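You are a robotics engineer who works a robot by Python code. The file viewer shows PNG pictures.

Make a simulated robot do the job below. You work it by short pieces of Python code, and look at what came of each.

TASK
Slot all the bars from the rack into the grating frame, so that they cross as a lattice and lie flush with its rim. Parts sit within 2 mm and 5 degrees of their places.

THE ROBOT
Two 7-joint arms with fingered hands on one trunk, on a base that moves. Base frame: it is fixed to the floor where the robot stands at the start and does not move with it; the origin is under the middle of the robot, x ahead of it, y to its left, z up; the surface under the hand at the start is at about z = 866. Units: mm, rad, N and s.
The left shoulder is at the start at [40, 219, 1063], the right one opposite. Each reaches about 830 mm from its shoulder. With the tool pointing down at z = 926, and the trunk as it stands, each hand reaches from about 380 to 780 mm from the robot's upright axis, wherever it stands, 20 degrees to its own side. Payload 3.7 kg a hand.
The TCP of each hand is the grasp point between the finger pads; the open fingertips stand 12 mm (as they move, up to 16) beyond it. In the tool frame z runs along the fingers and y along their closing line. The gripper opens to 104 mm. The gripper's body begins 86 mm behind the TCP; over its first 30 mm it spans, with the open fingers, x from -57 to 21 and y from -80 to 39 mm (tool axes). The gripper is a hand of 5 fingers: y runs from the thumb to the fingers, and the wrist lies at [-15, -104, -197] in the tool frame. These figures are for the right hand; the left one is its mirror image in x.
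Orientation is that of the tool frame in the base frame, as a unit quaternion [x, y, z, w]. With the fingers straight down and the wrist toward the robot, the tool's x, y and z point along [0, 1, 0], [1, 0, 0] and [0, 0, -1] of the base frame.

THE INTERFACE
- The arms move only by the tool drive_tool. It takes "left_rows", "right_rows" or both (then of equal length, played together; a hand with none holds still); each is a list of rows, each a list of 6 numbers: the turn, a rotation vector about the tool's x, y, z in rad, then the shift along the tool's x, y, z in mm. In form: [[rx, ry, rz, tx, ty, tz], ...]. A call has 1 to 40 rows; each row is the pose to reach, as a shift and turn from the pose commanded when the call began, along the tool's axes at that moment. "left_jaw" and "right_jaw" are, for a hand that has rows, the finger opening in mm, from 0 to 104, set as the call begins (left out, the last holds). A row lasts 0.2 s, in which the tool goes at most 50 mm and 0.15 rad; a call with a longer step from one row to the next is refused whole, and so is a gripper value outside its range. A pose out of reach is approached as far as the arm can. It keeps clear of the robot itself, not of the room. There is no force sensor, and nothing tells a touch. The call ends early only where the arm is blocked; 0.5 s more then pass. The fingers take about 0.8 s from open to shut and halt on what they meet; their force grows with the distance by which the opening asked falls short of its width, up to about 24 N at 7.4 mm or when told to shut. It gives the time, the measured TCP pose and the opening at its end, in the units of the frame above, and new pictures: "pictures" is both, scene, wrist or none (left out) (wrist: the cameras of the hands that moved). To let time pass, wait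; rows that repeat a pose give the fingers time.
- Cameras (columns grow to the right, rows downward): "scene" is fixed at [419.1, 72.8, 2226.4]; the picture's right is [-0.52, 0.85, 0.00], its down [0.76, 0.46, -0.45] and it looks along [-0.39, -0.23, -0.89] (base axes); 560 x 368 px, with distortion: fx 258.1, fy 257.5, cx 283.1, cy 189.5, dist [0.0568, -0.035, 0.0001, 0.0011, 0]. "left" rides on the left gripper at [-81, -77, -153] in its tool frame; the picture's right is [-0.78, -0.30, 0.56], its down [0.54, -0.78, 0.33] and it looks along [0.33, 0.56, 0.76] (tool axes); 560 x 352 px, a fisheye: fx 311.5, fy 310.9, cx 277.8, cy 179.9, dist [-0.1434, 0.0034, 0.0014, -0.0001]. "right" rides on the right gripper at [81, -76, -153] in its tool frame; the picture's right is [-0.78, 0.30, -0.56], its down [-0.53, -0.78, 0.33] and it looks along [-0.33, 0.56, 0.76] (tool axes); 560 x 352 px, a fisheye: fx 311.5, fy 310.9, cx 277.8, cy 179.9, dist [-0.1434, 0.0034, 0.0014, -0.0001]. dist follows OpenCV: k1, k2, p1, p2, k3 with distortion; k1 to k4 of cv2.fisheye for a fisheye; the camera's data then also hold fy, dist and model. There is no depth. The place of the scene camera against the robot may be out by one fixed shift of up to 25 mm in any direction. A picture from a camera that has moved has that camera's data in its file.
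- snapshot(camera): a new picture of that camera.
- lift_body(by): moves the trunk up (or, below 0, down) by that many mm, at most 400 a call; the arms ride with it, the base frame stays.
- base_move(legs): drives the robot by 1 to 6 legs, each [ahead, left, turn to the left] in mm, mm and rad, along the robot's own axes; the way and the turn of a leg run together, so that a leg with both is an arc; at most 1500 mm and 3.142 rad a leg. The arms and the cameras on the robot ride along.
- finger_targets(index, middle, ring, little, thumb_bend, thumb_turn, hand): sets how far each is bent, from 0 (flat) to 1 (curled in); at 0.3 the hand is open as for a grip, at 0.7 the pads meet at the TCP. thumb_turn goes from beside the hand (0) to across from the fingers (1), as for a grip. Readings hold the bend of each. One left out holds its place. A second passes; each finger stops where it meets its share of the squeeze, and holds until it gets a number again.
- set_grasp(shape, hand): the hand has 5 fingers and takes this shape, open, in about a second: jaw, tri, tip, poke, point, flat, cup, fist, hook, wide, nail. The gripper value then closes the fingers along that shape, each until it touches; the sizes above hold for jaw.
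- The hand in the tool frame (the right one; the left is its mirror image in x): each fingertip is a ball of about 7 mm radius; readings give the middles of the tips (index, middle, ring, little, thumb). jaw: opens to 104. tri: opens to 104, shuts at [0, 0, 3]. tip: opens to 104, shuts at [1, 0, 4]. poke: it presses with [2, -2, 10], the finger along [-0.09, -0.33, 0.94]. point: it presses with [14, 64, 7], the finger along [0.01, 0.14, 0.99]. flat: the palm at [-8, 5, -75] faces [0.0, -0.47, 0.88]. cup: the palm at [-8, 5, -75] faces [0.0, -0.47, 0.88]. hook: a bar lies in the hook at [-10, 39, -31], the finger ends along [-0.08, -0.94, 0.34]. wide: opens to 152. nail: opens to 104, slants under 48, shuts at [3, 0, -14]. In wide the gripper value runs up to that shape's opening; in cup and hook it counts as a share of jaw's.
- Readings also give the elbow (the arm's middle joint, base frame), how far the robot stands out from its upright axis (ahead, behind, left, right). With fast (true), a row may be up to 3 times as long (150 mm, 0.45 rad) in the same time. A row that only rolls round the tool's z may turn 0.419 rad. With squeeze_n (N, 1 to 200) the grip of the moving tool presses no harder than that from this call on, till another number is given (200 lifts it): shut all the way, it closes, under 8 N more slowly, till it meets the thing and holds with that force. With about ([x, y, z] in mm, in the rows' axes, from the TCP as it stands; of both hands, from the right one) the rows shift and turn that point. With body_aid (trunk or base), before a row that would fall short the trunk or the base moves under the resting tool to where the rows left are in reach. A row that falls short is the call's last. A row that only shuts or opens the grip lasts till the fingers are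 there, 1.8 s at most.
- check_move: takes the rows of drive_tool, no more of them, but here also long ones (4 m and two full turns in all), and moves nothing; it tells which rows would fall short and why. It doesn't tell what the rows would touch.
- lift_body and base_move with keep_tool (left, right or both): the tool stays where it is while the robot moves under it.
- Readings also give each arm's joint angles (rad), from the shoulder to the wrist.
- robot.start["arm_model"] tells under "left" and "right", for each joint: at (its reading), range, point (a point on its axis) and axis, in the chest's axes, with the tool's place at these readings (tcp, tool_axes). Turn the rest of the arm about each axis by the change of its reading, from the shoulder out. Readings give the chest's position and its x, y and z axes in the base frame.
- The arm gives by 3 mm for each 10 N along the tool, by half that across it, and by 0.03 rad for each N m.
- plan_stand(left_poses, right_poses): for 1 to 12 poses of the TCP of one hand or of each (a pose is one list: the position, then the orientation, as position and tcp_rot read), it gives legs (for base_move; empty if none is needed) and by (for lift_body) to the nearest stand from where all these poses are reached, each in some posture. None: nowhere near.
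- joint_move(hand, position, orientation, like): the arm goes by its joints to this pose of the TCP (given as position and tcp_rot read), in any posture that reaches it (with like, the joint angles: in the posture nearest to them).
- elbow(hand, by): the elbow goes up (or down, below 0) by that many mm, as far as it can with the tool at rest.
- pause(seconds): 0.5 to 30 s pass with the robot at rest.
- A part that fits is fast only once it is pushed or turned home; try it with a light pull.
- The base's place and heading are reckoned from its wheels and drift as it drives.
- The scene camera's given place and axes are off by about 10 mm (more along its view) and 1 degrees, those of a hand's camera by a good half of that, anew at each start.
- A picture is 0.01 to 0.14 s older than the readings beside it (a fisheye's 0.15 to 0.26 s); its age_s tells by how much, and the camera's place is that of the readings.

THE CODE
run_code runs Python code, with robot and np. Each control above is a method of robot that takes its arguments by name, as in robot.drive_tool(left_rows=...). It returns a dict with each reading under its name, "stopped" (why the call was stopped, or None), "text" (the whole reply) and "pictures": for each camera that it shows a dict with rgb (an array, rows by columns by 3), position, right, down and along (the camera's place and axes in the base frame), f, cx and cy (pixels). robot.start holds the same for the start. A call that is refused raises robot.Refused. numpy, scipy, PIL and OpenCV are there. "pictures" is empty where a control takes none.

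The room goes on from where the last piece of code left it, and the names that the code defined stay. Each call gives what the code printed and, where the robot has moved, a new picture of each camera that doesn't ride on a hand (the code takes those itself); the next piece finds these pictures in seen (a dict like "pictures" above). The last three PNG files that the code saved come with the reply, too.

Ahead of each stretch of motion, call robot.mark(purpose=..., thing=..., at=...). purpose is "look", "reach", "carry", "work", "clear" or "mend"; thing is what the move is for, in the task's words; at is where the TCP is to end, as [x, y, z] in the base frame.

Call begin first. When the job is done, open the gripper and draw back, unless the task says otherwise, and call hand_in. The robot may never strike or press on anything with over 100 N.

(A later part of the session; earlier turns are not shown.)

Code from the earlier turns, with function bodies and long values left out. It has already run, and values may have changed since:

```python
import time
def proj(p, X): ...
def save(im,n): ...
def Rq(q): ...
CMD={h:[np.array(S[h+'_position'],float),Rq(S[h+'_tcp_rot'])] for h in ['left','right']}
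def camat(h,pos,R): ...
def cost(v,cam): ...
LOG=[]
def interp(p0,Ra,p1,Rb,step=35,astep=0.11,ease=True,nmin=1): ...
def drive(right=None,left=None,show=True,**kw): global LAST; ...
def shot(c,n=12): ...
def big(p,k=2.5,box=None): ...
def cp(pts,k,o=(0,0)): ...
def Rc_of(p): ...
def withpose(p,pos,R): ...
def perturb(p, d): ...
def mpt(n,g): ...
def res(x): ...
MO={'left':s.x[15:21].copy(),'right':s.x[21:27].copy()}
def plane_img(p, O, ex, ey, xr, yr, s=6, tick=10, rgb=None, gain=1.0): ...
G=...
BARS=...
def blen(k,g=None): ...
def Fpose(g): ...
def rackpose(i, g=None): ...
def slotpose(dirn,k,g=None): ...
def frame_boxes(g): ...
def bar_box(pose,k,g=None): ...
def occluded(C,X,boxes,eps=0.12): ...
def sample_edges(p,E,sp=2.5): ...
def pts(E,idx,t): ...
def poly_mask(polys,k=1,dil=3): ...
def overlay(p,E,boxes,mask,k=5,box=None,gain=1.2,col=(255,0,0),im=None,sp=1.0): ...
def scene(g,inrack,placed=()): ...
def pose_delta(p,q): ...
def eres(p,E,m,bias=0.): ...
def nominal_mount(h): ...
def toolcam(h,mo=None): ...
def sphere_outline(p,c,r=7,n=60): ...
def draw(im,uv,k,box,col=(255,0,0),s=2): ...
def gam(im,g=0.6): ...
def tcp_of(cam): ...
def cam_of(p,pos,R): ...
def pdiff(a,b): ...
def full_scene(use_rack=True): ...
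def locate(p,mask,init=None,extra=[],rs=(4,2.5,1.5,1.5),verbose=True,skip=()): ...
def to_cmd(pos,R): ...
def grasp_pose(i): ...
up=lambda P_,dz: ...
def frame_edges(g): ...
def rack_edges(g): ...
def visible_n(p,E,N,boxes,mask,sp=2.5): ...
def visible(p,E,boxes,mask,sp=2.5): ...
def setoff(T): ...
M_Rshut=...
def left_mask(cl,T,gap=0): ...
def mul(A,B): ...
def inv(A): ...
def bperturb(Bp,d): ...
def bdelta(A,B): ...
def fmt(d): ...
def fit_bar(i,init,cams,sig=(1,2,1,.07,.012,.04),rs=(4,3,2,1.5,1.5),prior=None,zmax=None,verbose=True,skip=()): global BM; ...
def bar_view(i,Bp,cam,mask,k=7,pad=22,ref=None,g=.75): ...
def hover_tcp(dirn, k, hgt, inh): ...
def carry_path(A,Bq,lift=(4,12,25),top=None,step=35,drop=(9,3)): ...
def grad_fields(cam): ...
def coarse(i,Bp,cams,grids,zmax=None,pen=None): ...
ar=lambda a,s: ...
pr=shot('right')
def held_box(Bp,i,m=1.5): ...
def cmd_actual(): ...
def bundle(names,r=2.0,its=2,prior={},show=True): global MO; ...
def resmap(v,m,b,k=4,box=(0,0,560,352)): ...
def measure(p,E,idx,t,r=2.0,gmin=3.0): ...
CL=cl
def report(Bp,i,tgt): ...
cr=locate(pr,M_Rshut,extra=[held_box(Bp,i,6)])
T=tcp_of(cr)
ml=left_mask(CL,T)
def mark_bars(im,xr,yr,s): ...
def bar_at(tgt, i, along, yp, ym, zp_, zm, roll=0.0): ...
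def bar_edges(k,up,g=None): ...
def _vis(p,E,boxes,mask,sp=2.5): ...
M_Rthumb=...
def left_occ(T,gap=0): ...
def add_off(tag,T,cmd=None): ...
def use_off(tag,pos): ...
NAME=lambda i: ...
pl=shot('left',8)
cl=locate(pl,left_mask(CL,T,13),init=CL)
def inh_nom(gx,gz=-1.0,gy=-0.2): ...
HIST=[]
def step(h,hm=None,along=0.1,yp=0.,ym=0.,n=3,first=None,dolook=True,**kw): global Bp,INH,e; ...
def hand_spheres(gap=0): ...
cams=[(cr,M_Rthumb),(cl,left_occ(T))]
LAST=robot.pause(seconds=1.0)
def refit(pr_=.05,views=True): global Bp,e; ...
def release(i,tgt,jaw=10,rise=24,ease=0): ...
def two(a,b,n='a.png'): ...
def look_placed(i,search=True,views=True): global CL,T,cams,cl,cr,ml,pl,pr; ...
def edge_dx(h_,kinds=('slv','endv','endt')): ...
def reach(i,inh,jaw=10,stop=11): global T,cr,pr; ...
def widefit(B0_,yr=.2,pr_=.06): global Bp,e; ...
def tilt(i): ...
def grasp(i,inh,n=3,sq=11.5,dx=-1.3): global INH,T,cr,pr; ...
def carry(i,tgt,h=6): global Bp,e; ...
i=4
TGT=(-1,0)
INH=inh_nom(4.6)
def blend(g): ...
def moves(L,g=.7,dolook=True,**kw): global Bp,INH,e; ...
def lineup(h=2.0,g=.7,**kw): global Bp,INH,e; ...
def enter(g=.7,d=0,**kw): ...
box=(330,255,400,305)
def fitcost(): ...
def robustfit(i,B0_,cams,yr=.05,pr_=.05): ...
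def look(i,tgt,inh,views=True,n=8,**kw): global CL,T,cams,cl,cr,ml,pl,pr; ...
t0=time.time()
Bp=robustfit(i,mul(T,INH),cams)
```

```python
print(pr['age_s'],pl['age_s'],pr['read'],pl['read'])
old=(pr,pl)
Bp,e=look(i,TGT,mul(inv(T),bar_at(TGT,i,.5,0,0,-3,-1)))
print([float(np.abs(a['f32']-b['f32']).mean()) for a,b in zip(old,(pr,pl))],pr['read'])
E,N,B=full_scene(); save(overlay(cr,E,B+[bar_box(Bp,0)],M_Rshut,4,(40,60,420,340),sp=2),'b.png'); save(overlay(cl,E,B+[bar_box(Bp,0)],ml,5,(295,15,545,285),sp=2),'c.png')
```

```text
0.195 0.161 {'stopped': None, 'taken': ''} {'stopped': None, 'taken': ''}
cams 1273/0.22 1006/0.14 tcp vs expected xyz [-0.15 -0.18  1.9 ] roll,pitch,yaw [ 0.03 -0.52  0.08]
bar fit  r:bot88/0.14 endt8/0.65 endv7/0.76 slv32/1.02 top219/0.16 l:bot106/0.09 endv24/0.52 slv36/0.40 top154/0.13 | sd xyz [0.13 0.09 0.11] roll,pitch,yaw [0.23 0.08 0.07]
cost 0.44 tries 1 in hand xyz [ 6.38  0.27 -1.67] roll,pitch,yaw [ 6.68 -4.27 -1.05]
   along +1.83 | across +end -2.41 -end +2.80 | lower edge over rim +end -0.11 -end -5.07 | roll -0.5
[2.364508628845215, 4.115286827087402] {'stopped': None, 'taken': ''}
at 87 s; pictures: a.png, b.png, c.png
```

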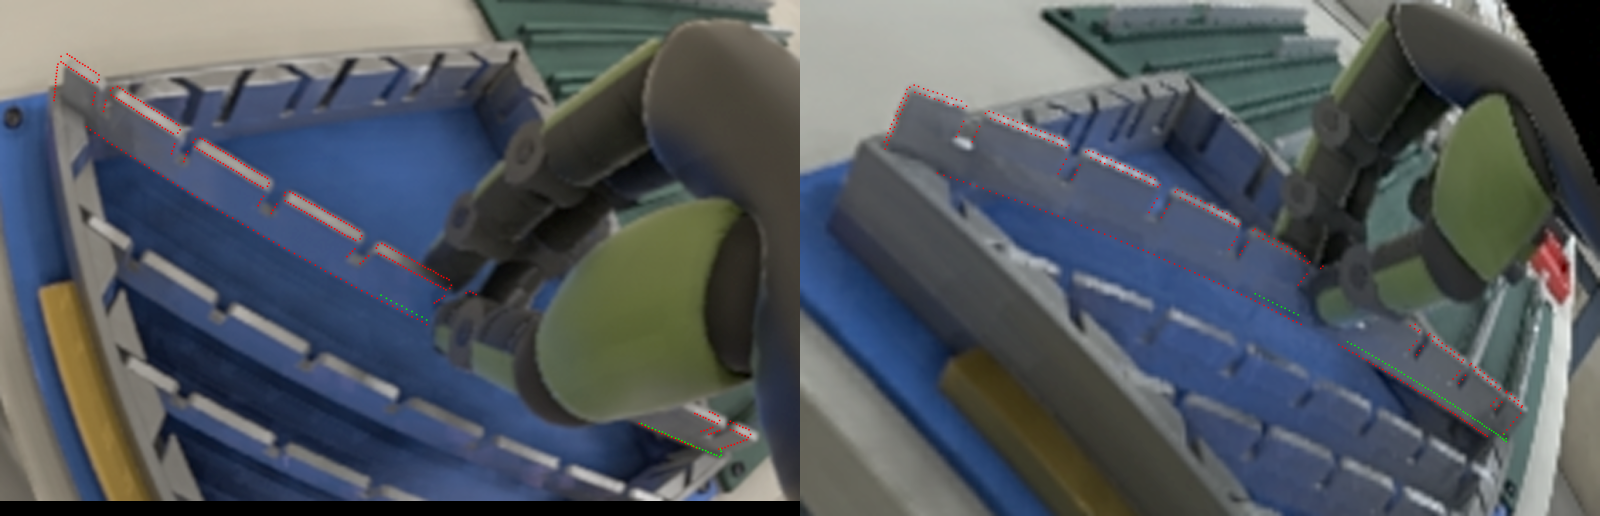

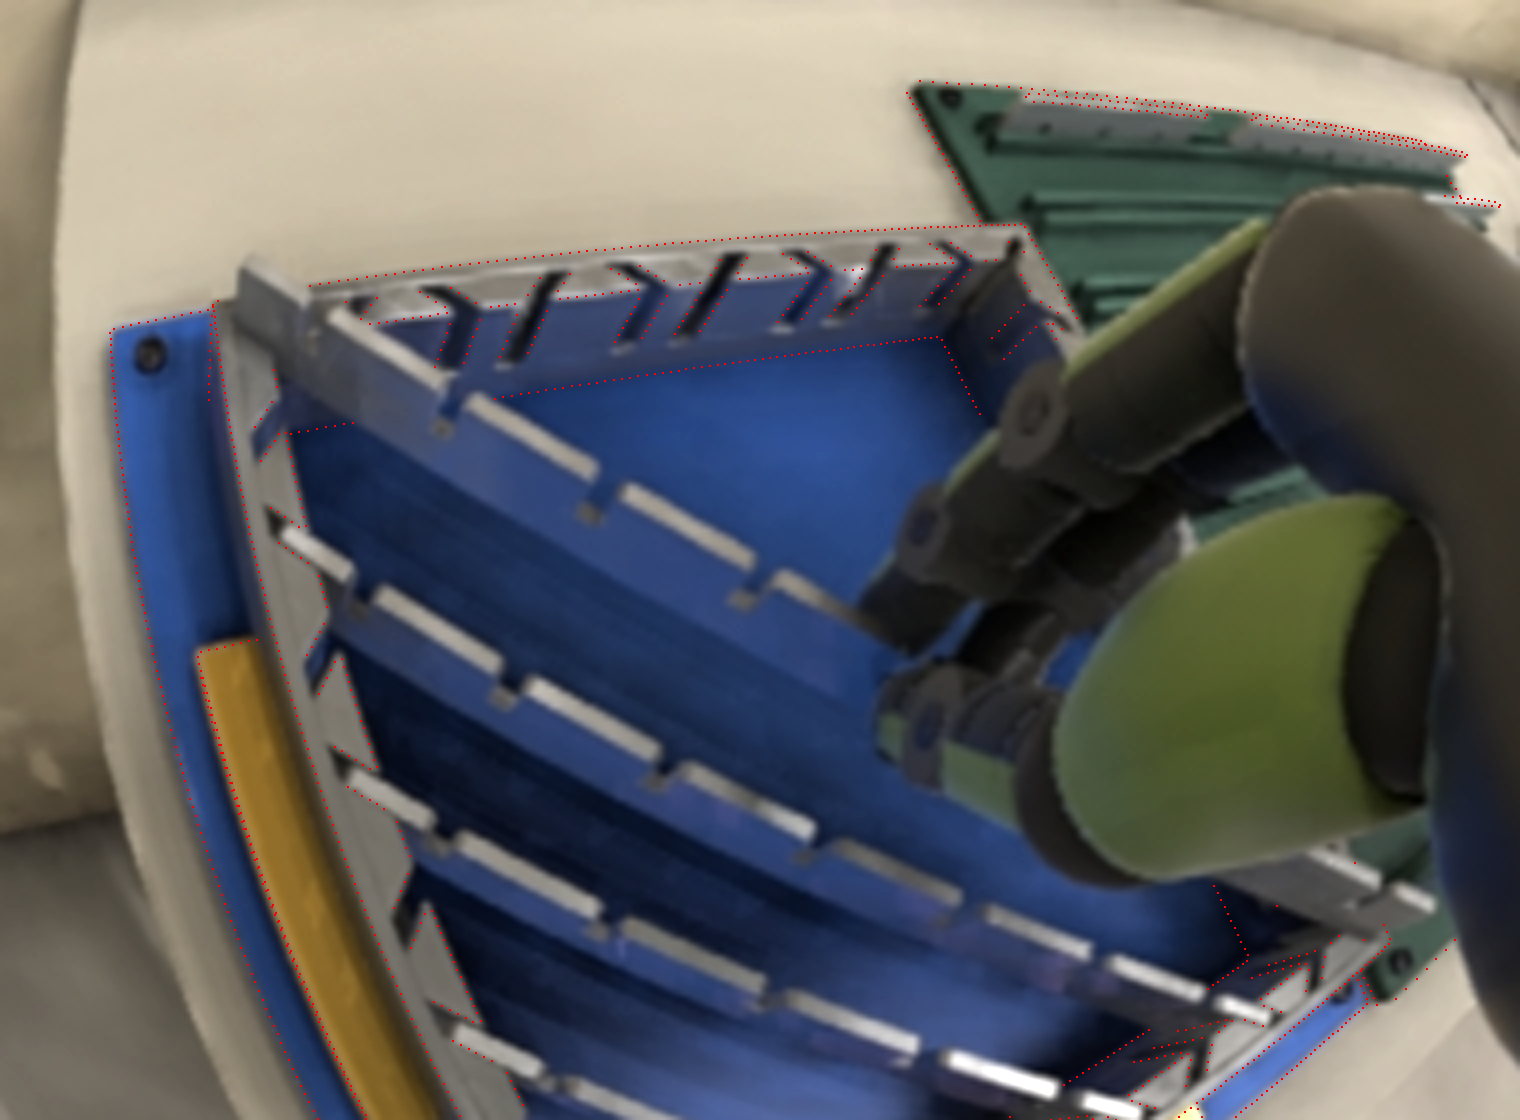

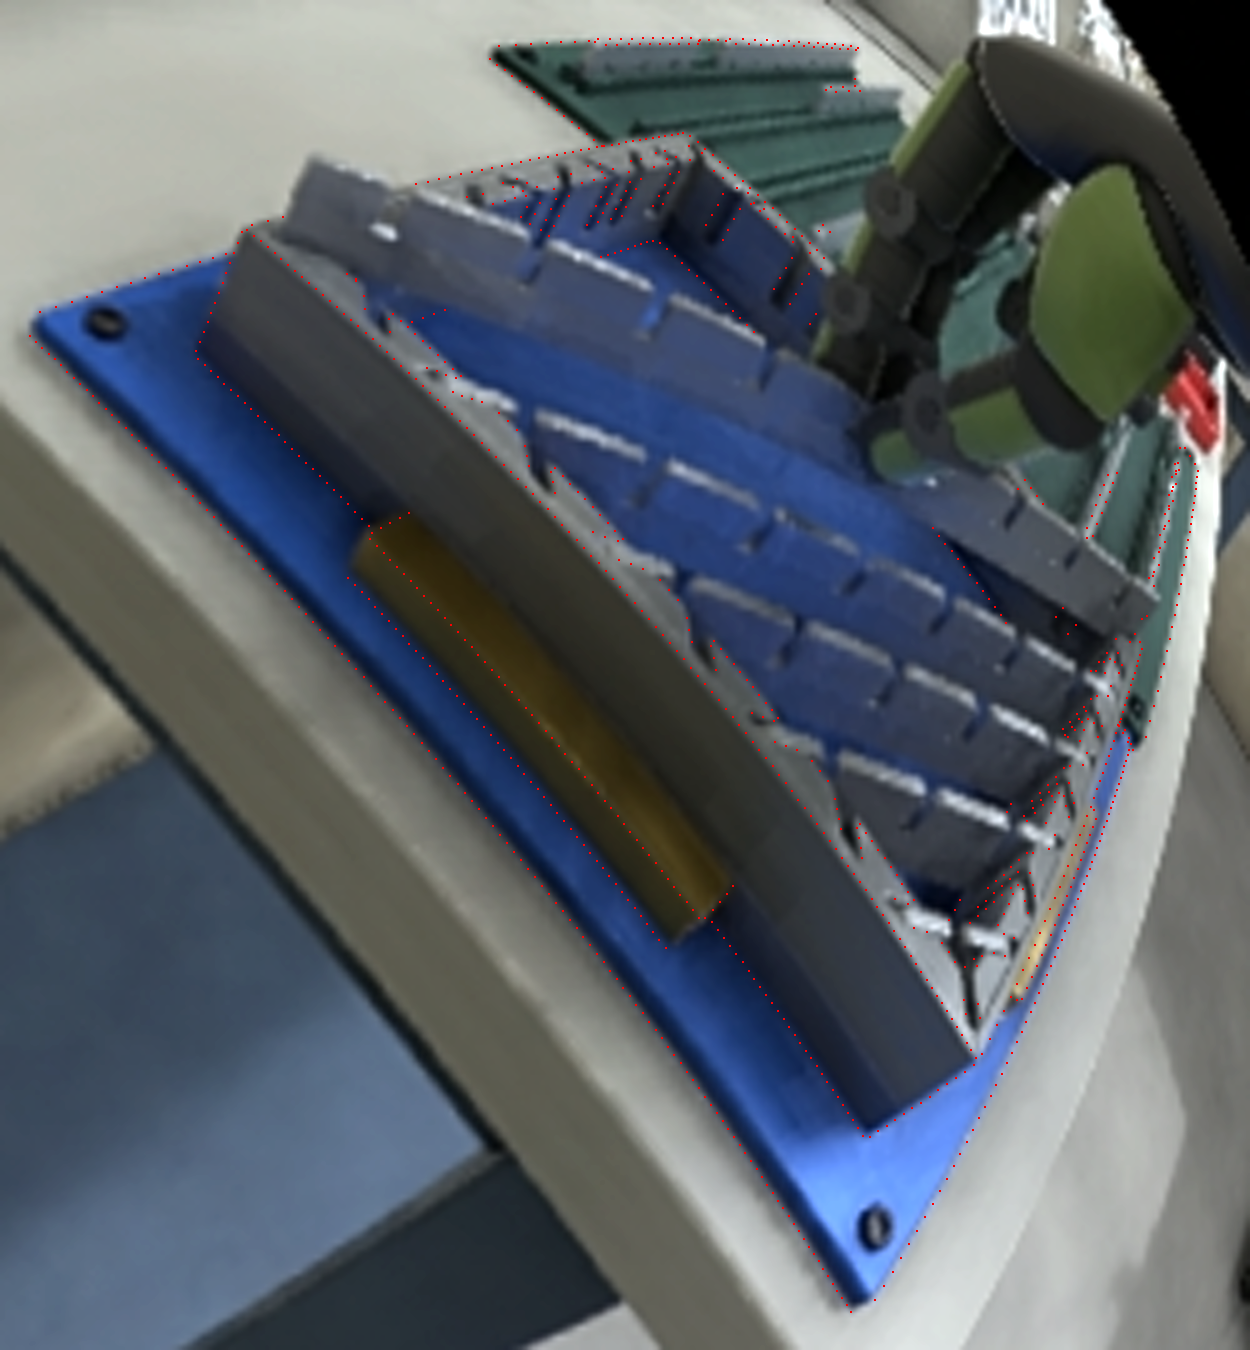

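```python
LAST=robot.pause(seconds=0.5)
Bp,e=look(i,TGT,mul(inv(T),bar_at(TGT,i,.3,0,0,-2,-3.5)))
```

```text
cams 1259/0.22 992/0.13 tcp vs expected xyz [-0.07  0.53  1.08] roll,pitch,yaw [ 0.32 -0.05  0.19]
bar fit  r:bot98/0.12 endt13/0.32 endv17/0.16 slv40/0.47 top232/0.15 l:bot116/0.12 endv26/0.39 slv43/0.29 top150/0.17 | sd xyz [0.09 0.08 0.1 ] roll,pitch,yaw [0.22 0.07 0.06]
cost 0.44 tries 1 in hand xyz [ 5.78  0.58 -1.62] roll,pitch,yaw [ 7.23 -3.43  0.8 ]
   along +1.70 | across +end +1.98 -end -0.36 | lower edge over rim +end 3.76 -end -7.14 | roll +0.4
at 87 s; pictures: scene, a.png
```

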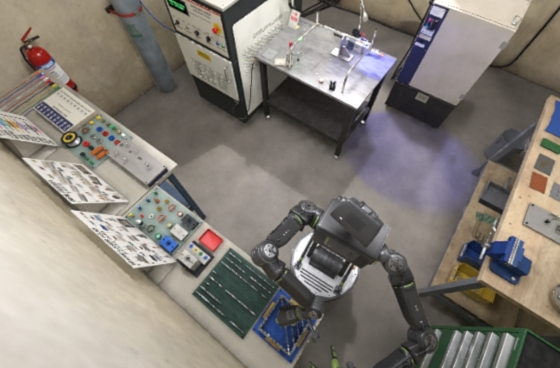

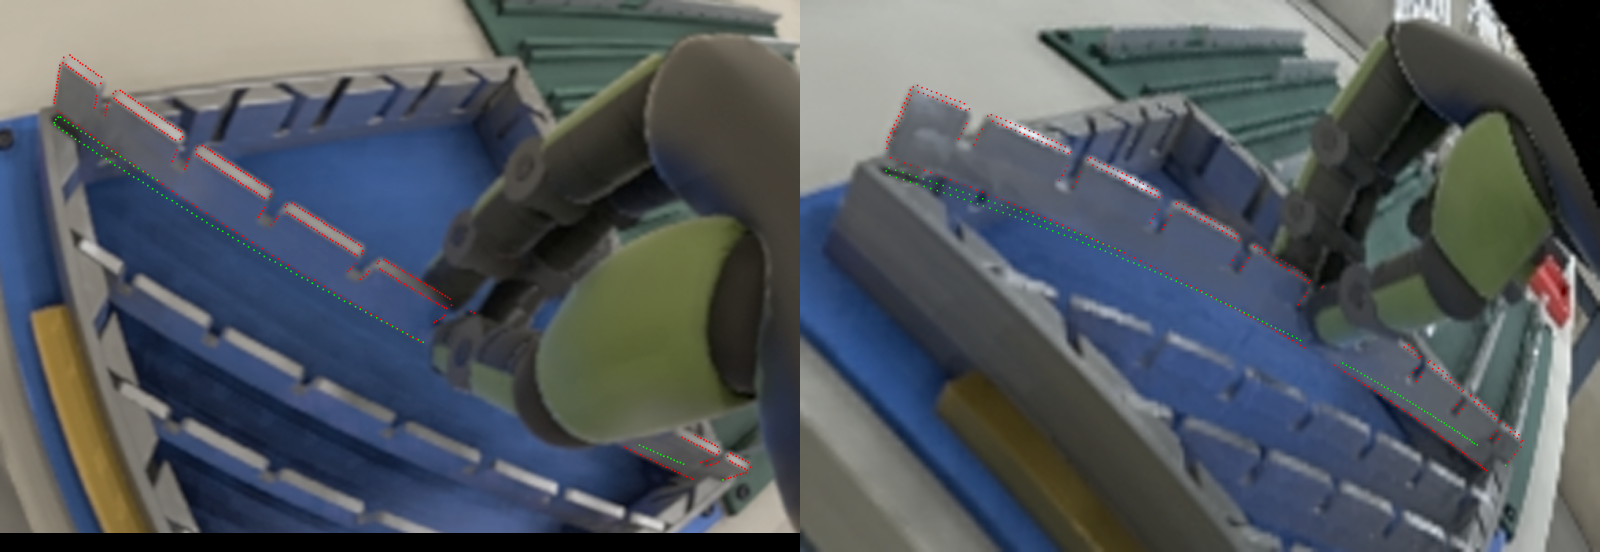

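```python
import inspect
Bp,e=look(i,TGT,mul(inv(T),Bp),wide=True)
print(G); print(BARS)
```

```text
cams 1258/0.22 976/0.13 tcp vs expected xyz [-0.07  0.53  1.09] roll,pitch,yaw [ 0.32 -0.06  0.19]
bar fit  r:bot97/0.12 endt13/0.32 endv17/0.19 slv40/0.52 top231/0.15 l:bot116/0.12 endv26/0.37 slv43/0.28 top149/0.17 | sd xyz [0.09 0.09 0.1 ] roll,pitch,yaw [0.23 0.07 0.06]
cost 0.45 tries 1 in hand xyz [ 5.79  0.57 -1.65] roll,pitch,yaw [ 7.25 -3.43  0.81]
   along +1.70 | across +end +1.97 -end -0.39 | lower edge over rim +end 3.77 -end -7.11 | roll +0.5
{'fx': np.float64(450.3071928043749), 'fy': np.float64(101.57112030711461), 'fyaw': np.float64(-4.6887792884907284), 'zt': np.float64(897.0037313547468), 'ho': np.float64(89.09112845413232), 'hi': np.float64(79.68126370153166), 'hq': 86.0, 'H': np.float64(30.60137066473535), 'hp': np.float64(109.69275139218442), 'pitch': np.float64(25.90865650841388), 'wp': np.float64(4.02129352835899), 'wt': np.float64(4.076772873004637), 'dp': 19.5, 'c0': 0, 'c1': 0, 'c2': 0, 'c3': 0, 'cl': np.float64(39.53637795386125), 'cw': np.float64(12.317402482027164), 'ch': np.float64(9.750875895808603), 'gx': np.float64(454.072045733886), 'gy': np.float64(-178.4666722793239), 'gyaw': np.float64(-4.692321288436273), 'gz': np.float64(866.1627156694858), 'gu0': np.float64(-141.54134611395287), 'gu1': np.float64(138.33379783607077), 'gv': np.float64(161.64053252543786), 'bz': np.float64(886.753032857821), 'rp': np.float64(28.923969445497587), 'r0': 114.0, 've': np.float64(148.0946980913531), 'L0': np.float64(238.60983607373578), 'bt': np.float64(2.9960373625454357), 'bh': 20, 'sw': 4.6, 'bias_left': 0.0, 'bias_right': 0.0, 'du0': 0.0, 'dv0': 0.0, 'du1': 0.0, 'dv1': 0.0, 'du2': 0.0, 'dv2': 0.0, 'du3': 0.0, 'dv3': 0.0, 'du4': 0.0, 'dv4': 0.0, 'du5':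 0.0, 'dv5': 0.0, 'du6': 0.0, 'dv6': 0.0, 'du7': 0.0, 'dv7': 0.0, 'du8': 0.0, 'dv8': 0.0, 'du9': 0.0, 'dv9': 0.0, 'du10': 0.0, 'dv10': 0.0, 'du11': 0.0, 'dv11': 0.0, 'du12': 0.0, 'dv12': 0.0, 'du13': 0.0, 'dv13': 0.0, 'du14': 0.0, 'dv14': 0.0, 'du15': 0.0, 'dv15': 0.0, 'du16': 0.0, 'dv16': 0.0, 'du17': 0.0, 'dv17': 0.0, 'zp': np.float64(4.525881673684401), 'gt': np.float64(4.188137392268987), 'sn': 3.8}
[(0, 1, 3, 0), (0, -1, 1, 0), (1, 1, 2, 1), (1, -1, 2, 0), (2, 1, 0, 1), (2, -1, 4, 1), (3, 1, 1, 0), (3, -1, 3, 1), (4, 1, 4, 1), (4, -1, 4, 0), (5, 1, 3, 1), (5, -1, 1, 1), (6, 1, 4, 0), (6, -1, 0, 0), (7, 1, 2, 0), (7, -1, 2, 1), (8, 1, 1, 1), (8, -1, 3, 0)]
at 87 s; pictures: a.png
```

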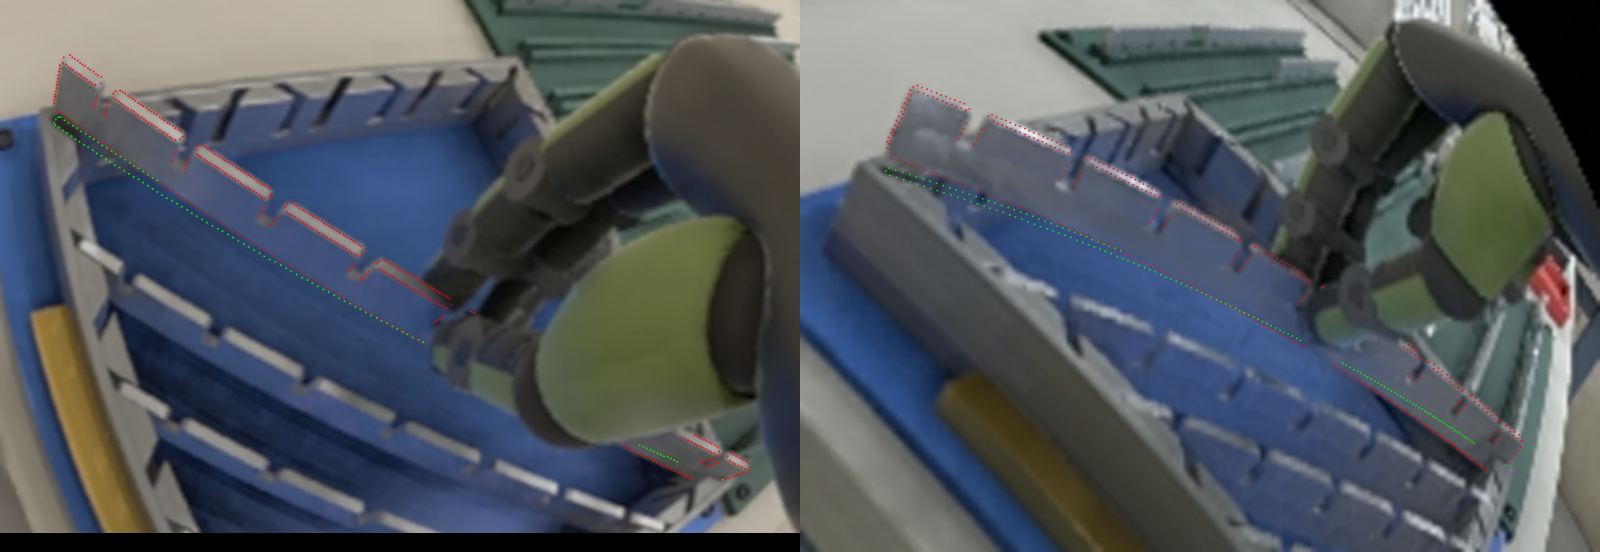

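```python
robot.mark(purpose='mend',thing=NAME(i)+' into its pockets',at=(CMD['right'][0]-[0,0,8]).tolist())
moves([(0.8,1,0,3.2,-6),(-.1,0,0,2,-5),(-.1,0,0,1.6,-4.6)],g=1.0,wide=True)
```

```text
cams 1263/0.24 985/0.14 tcp vs expected xyz [ 0.45  0.61 -0.23] roll,pitch,yaw [-0.2   0.32  0.11]
bar fit  r:bot97/0.11 endt14/0.46 endv19/0.19 slv43/0.50 top228/0.13 l:bot113/0.13 endv27/0.26 slv38/0.39 top154/0.16 | sd xyz [0.09 0.09 0.1 ] roll,pitch,yaw [0.22 0.07 0.06]
cost 0.41 tries 1 in hand xyz [ 5.83  0.76 -1.37] roll,pitch,yaw [ 7.3  -3.17  1.13]
   along +0.60 | across +end +1.64 -end +0.03 | lower edge over rim +end 3.02 -end -5.75 | roll -0.1
at 88 s; pictures: scene, a.png
```

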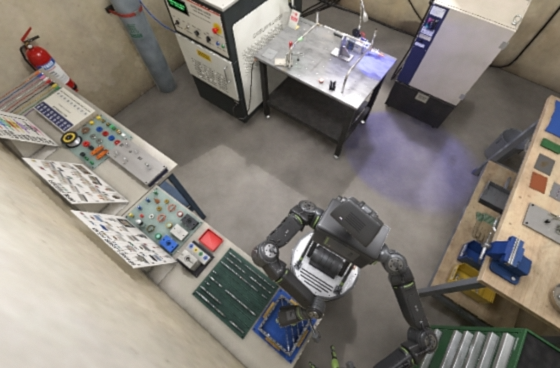

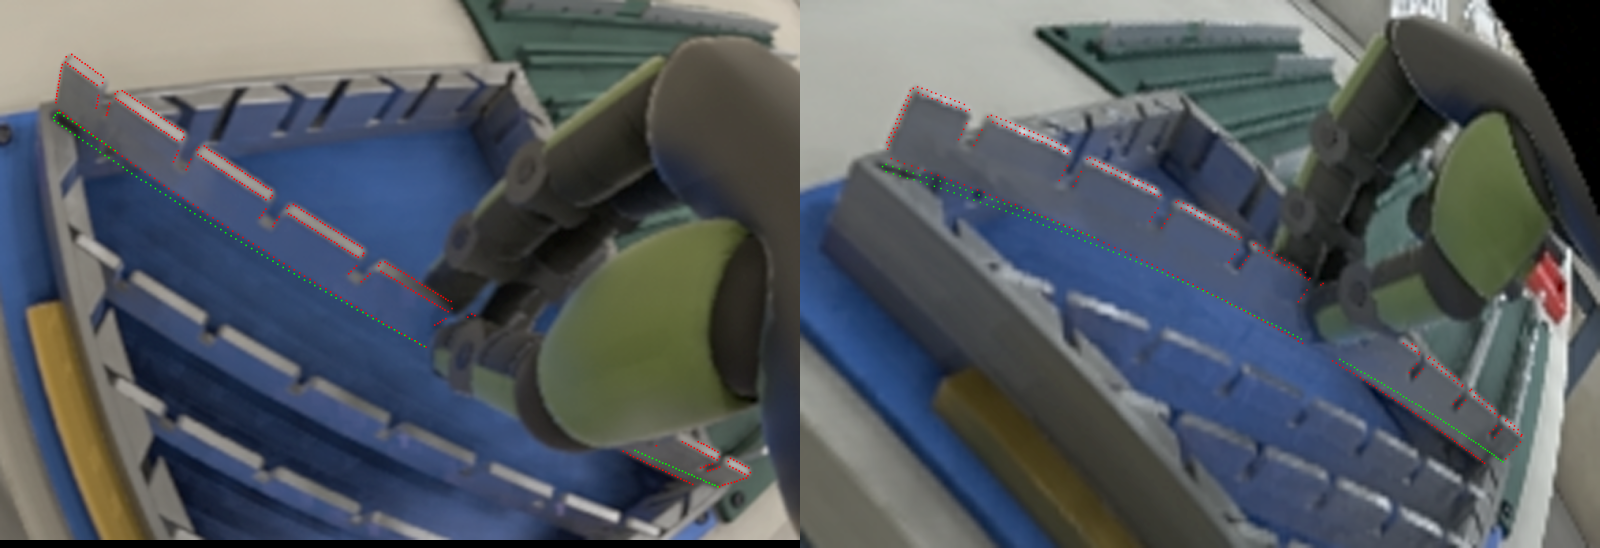

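```python
moves([(.1,.3,-.2,2,-5),(-.2,-.2,-.2,1.3,-4.6),(-.2,-.2,-.2,1.2,-4.5)],g=1.0,wide=True)
```

```text
cams 1261/0.25 989/0.13 tcp vs expected xyz [ 0.59  0.34 -0.4 ] roll,pitch,yaw [-0.03  0.15 -0.07]
bar fit  r:bot96/0.15 endt12/0.36 endv21/0.26 slv43/0.55 top229/0.14 l:bot113/0.11 endv25/0.29 slv40/0.38 top156/0.13 | sd xyz [0.1  0.08 0.1 ] roll,pitch,yaw [0.24 0.07 0.06]
cost 0.46 tries 3 in hand xyz [ 5.72  0.67 -1.12] roll,pitch,yaw [ 6.32 -4.03  1.47]
   along +0.03 | across +end +1.06 -end -0.34 | lower edge over rim +end 0.02 -end -2.85 | roll -1.0
at 89 s; pictures: scene, a.png
```

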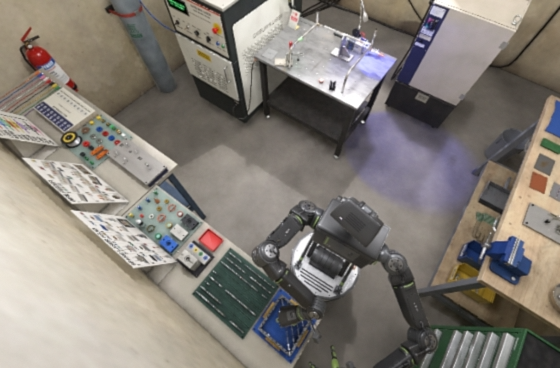

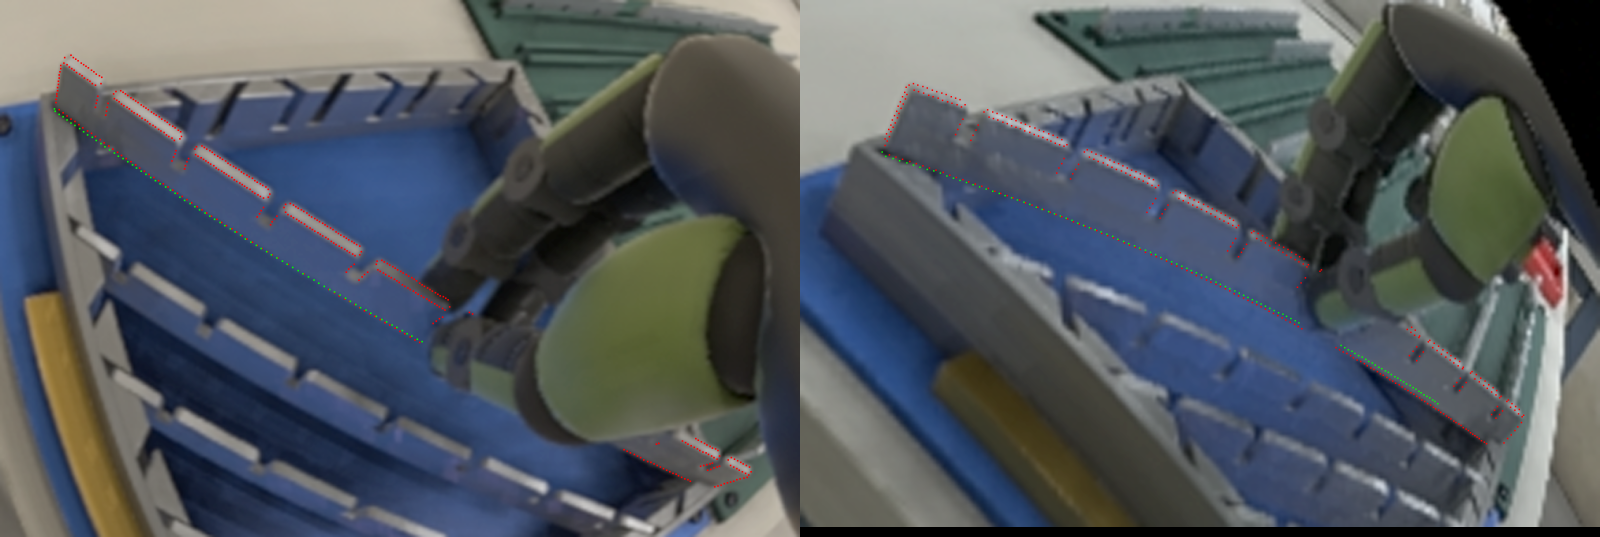

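```python
moves([(-.2,.2,-.1,-.2,-3.2),(-.4,-.5,-.1,-.7,-3.4),(-.4,-1.1,-.1,-1.5,-3.5),(-.2,-.6,0,-3,-3.8)],g=1.0,wide=True)
```

```text
cams 1324/0.25 1013/0.14 tcp vs expected xyz [-0.33 -1.48 -1.17] roll,pitch,yaw [ 0.07 -0.28 -0.13]
bar fit  r:bot91/0.09 endt13/0.31 endv14/0.26 slv43/0.46 top229/0.13 l:bot106/0.10 endv25/0.30 slv42/0.30 top156/0.13 | sd xyz [0.11 0.08 0.1 ] roll,pitch,yaw [0.23 0.07 0.06]
cost 0.39 tries 1 in hand xyz [ 6.02  0.73 -1.71] roll,pitch,yaw [ 6.11 -3.16  1.02]
   along -0.18 | across +end -3.38 -end -0.32 | lower edge over rim +end -0.31 -end -3.39 | roll -0.2
at 90 s; pictures: scene, a.png
```

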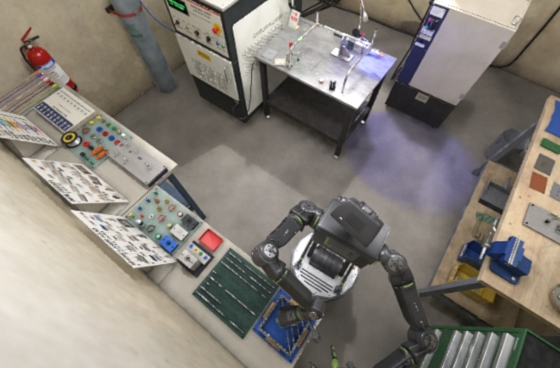

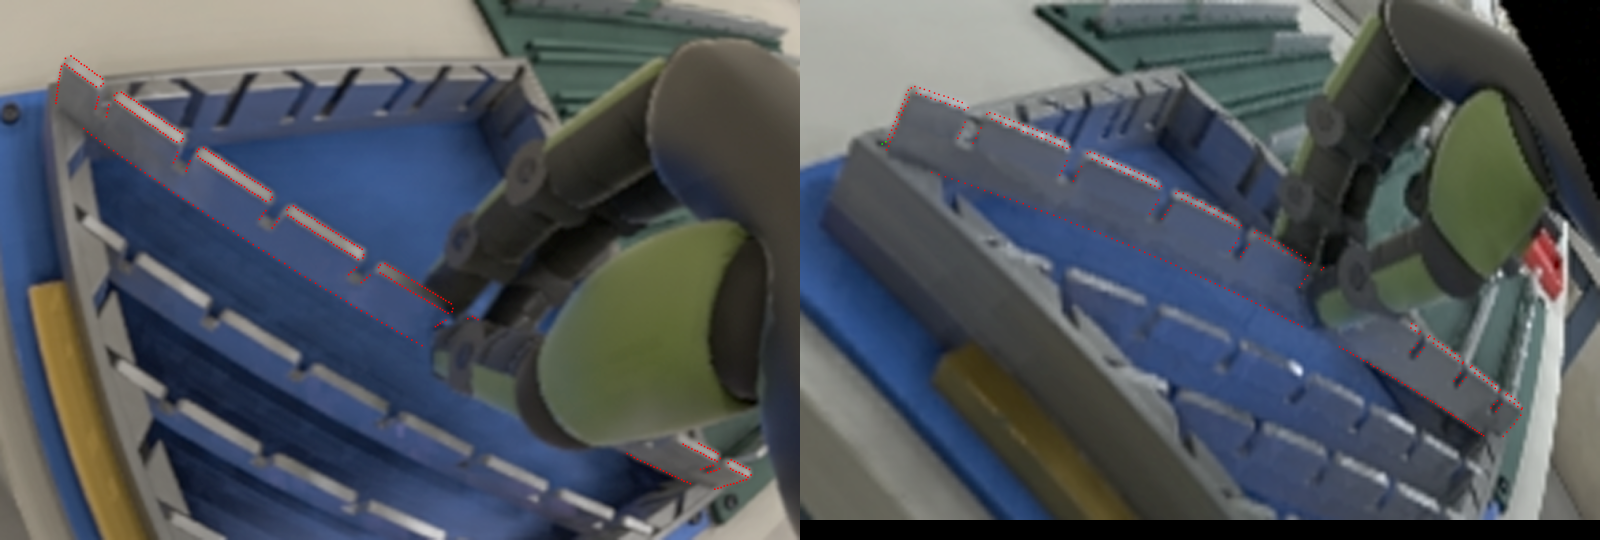

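```python
moves([(-.4,-2.2,-.2,-1.2,-3.6),(-.5,-1.2,-.2,-1.5,-3.8),(-.5,-.5,-.1,-1.8,-4),(-.5,.1,-.1,-2,-4),(-.4,.6,0,-2.3,-4)],g=1.0,wide=True)
for c,r in LOG[-5:]:
    print(np.round(np.array(r['right_position'])-c['right'][0],2), r['right_joint angles'], r['t'])
for h in HIST[-5:]: print(np.round(h['T'][0]-h['cmd'][0],2),h['t'])
```

```text
cams 1329/0.23 1011/0.14 tcp vs expected xyz [0.03 0.18 1.08] roll,pitch,yaw [ 0.01 -0.17  0.03]
bar fit  r:bot92/0.13 endt14/0.57 endv17/0.26 slv45/0.41 top231/0.15 l:bot107/0.14 endv26/0.29 slv41/0.19 top159/0.14 | sd xyz [0.1  0.08 0.1 ] roll,pitch,yaw [0.23 0.07 0.06]
cost 0.45 tries 1 in hand xyz [ 6.02  0.48 -2.09] roll,pitch,yaw [ 5.22 -2.25  1.29]
   along -0.07 | across +end +1.50 -end -0.28 | lower edge over rim +end -1.41 -end -6.28 | roll -0.9
[-2.13 -1.35 -0.47] [2.033, 0.173, -1.979, 1.78, -1.773, 1.674, -0.724] 86.7
[-0.75 -0.97  1.03] [2.037, 0.166, -1.981, 1.777, -1.772, 1.682, -0.737] 88.3
[-0.8  -0.04  0.64] [2.037, 0.161, -1.979, 1.77, -1.763, 1.686, -0.756] 89.0
[-0.45 -0.21  1.96] [2.033, 0.171, -1.974, 1.772, -1.758, 1.676, -0.773] 90.3
[-1.84  0.77 -0.87] [2.026, 0.166, -1.977, 1.756, -1.749, 1.681, -0.773] 91.4
[ 1.33 -1.85 -0.06] 87.2
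[ 2.02 -2.01  0.28] 88.3
[ 2.63 -1.85  0.77] 89.0
[ 1.26 -0.93  1.74] 90.3
[ 1.52 -1.09  0.69] 91.4
at 91 s; pictures: scene, a.png
```

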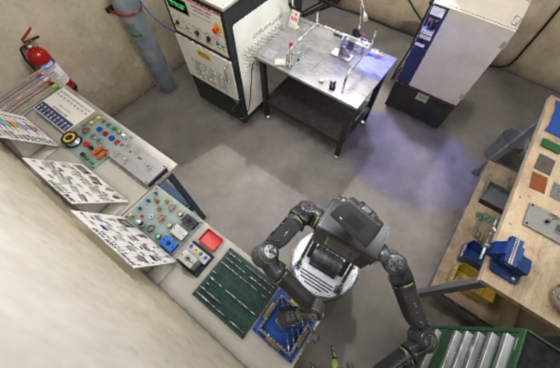

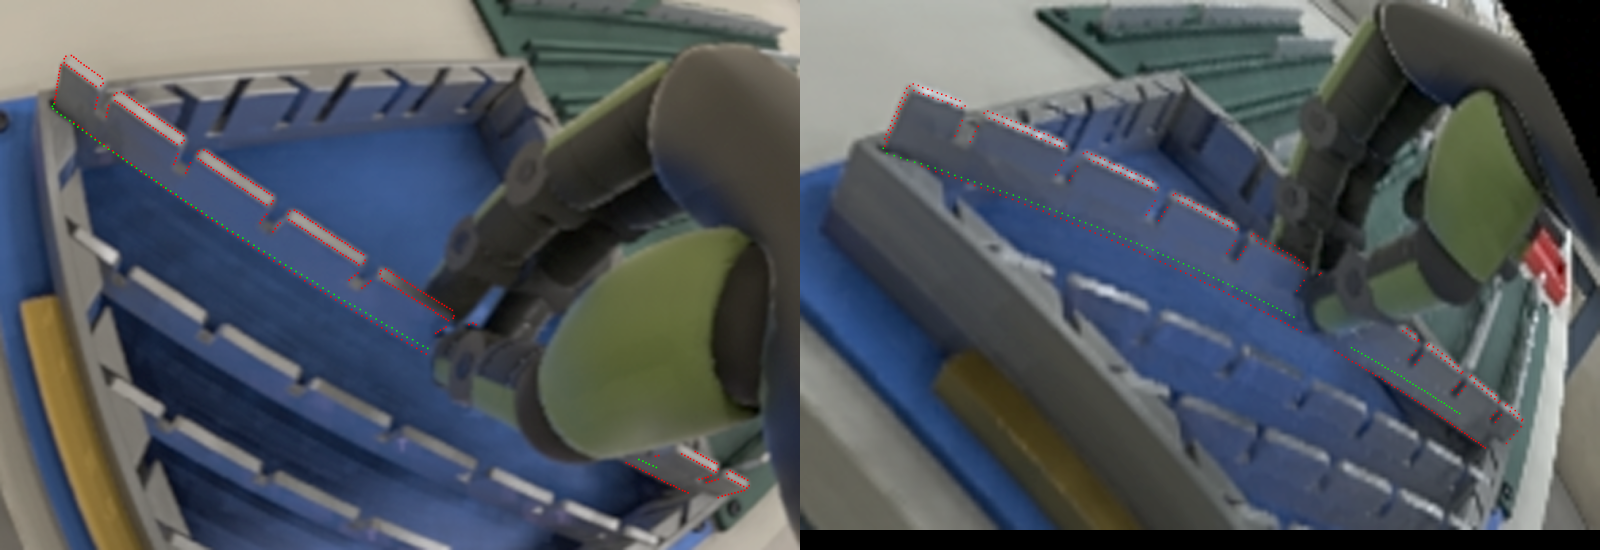

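```python
def zoom(cam,P3,rad=22,k=11,g=.7):
    u,v=proj(cam,np.array([P3]))[0].round().astype(int)
    u=np.clip(u,rad,560-rad);v=np.clip(v,rad,352-rad)
    box=(u-rad,v-rad,u+rad,v+rad); im=big(cam['f32'],k,box); lo,hi=np.percentile(im,[1,99.5]); im=np.clip((im-lo)/(hi-lo),0,1)**g*255
    return im.astype(np.uint8),box
sp=slotpose(*TGT); Pe=sp[0]+sp[1]@[115,0,0]
rows=[]
for c in ['cr','cl']:
    rows.append(np.hstack([zoom(h[c],Pe,20,9)[0] for h in HIST[-5:]]))
save(np.vstack(rows),'a.png')
for h in HIST[-8:]: print(h['i'],h['t'],h['e'].round(2),fmt(bdelta(h['T'],h['Bp'])))
```

```text
4 86.7 [ 1.05 -1.35  1.23 -1.8  -2.79 -0.26] xyz [ 5.96  0.13 -2.03] roll,pitch,yaw [ 6.89 -5.26 -0.48]
4 86.7 [ 1.83 -2.41  2.8  -0.11 -5.07 -0.5 ] xyz [ 6.38  0.27 -1.67] roll,pitch,yaw [ 6.68 -4.27 -1.05]
4 87.2 [ 1.7   1.98 -0.36  3.76 -7.14  0.45] xyz [ 5.78  0.58 -1.62] roll,pitch,yaw [ 7.23 -3.43  0.8 ]
4 87.2 [ 1.7   1.97 -0.39  3.77 -7.11  0.46] xyz [ 5.79  0.57 -1.65] roll,pitch,yaw [ 7.25 -3.43  0.81]
4 88.3 [ 0.6   1.64  0.03  3.02 -5.75 -0.12] xyz [ 5.83  0.76 -1.37] roll,pitch,yaw [ 7.3  -3.17  1.13]
4 89.0 [ 0.03  1.06 -0.34  0.02 -2.85 -1.01] xyz [ 5.72  0.67 -1.12] roll,pitch,yaw [ 6.32 -4.03  1.47]
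4 90.3 [-0.18 -3.38 -0.32 -0.31 -3.39 -0.16] xyz [ 6.02  0.73 -1.71] roll,pitch,yaw [ 6.11 -3.16  1.02]
4 91.4 [-0.07  1.5  -0.28 -1.41 -6.28 -0.86] xyz [ 6.02  0.48 -2.09] roll,pitch,yaw [ 5.22 -2.25  1.29]
at 91 s; pictures: a.png
```

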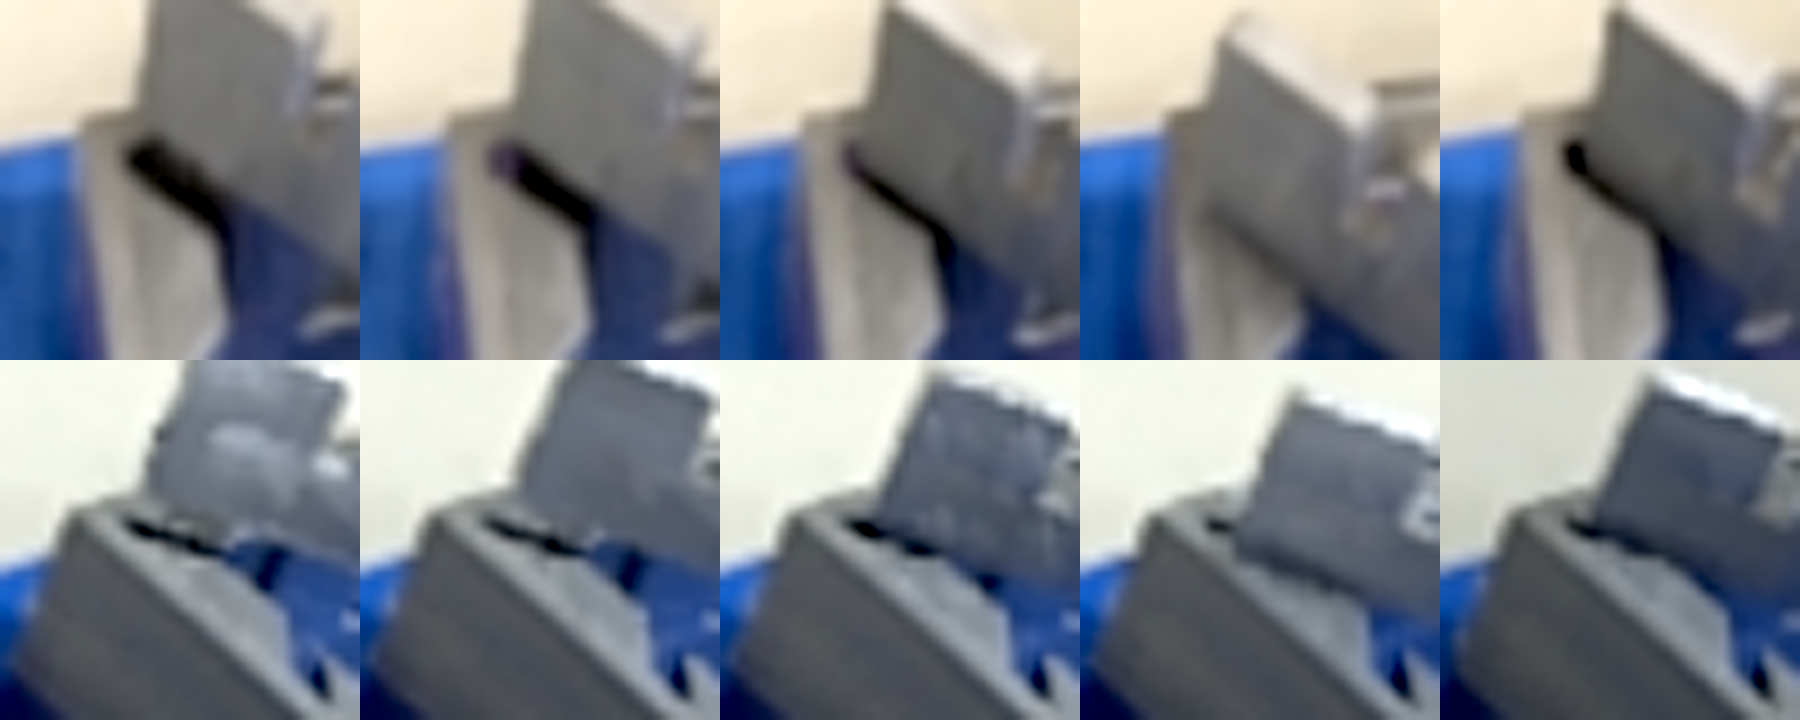

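```python
moves([(-.2,.7,-.3,-1.6,-6),(-.2,.2,-.3,-2,-5.6),(-.2,-.1,-.3,-2.6,-5.2)],g=1.0,wide=True)
save(np.hstack([zoom(c,Pe,20,12)[0] for c in (cr,cl)]),'b.png')
```

```text
cams 1343/0.23 1005/0.13 tcp vs expected xyz [ 0.13 -0.55  0.21] roll,pitch,yaw [-0.05  0.39 -0.04]
bar fit  r:bot91/0.10 endt13/0.42 endv16/0.21 slv39/0.50 top235/0.13 l:bot105/0.12 endv24/0.28 slv40/0.26 top160/0.11 | sd xyz [0.1  0.08 0.1 ] roll,pitch,yaw [0.22 0.08 0.06]
cost 0.41 tries 1 in hand xyz [ 5.98  0.31 -2.09] roll,pitch,yaw [ 3.72 -2.28  1.21]
   along +0.00 | across +end -0.54 -end -0.21 | lower edge over rim +end -2.05 -end -6.20 | roll -1.5
at 92 s; pictures: scene, a.png, b.png
```

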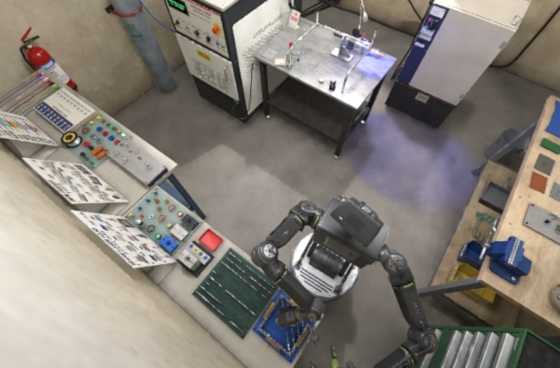

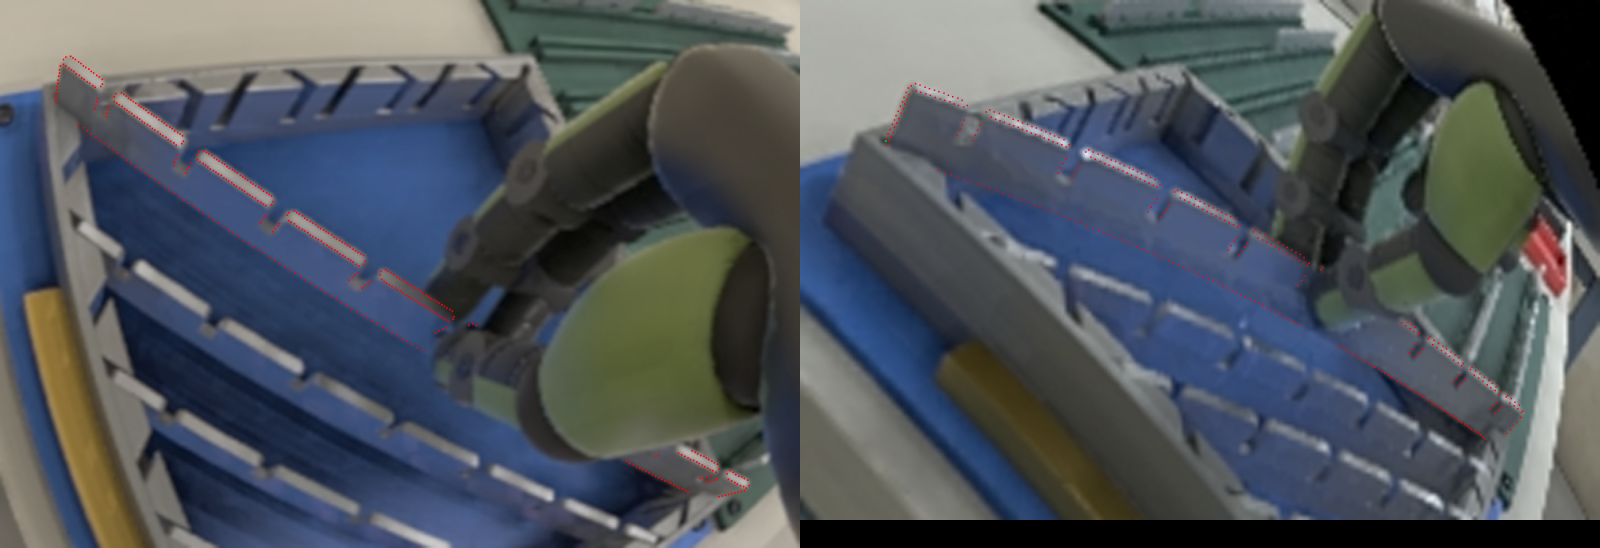

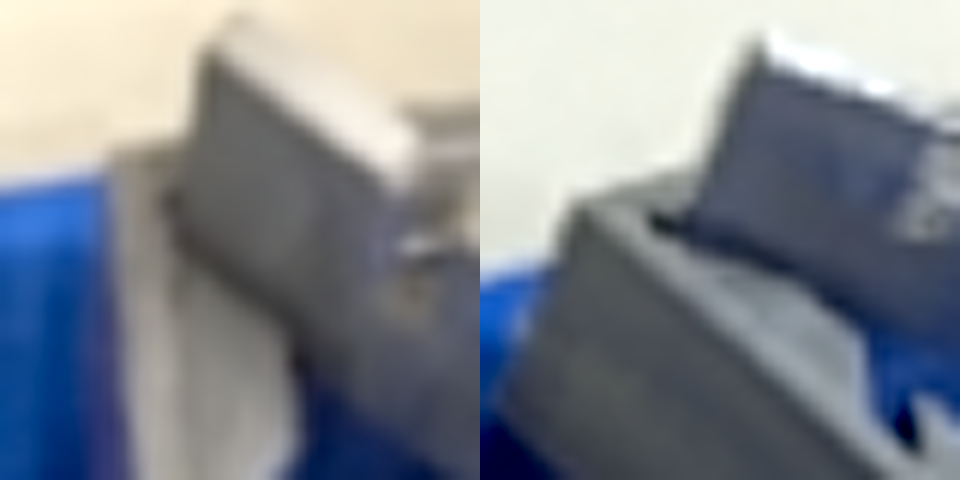

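```python
robot.mark(purpose='carry',thing=NAME(i)+' down into its pockets',at=(CMD['right'][0]-[0,0,13]).tolist())
moves([(0,-.1,-.1,-4,-6.3),(0,0,0,-6.5,-7),(0,0,0,-8,-8)],g=.7,wide=True)
```

```text
cams 1403/0.24 1030/0.14 tcp vs expected xyz [0.08 0.34 0.07] roll,pitch,yaw [ 0.22  0.08 -0.05]
bar fit  r:bot91/0.08 endt13/0.41 endv12/0.42 slv39/0.54 top237/0.13 l:bot92/0.12 endv15/0.24 slv41/0.34 top160/0.11 | sd xyz [0.13 0.08 0.1 ] roll,pitch,yaw [0.2  0.07 0.06]
cost 0.36 tries 1 in hand xyz [ 5.92  0.22 -1.96] roll,pitch,yaw [ 3.88 -3.24  1.51]
   along -0.27 | across +end +0.68 -end -0.41 | lower edge over rim +end -10.01 -end -6.35 | roll +0.4
at 93 s; pictures: scene, a.png
```

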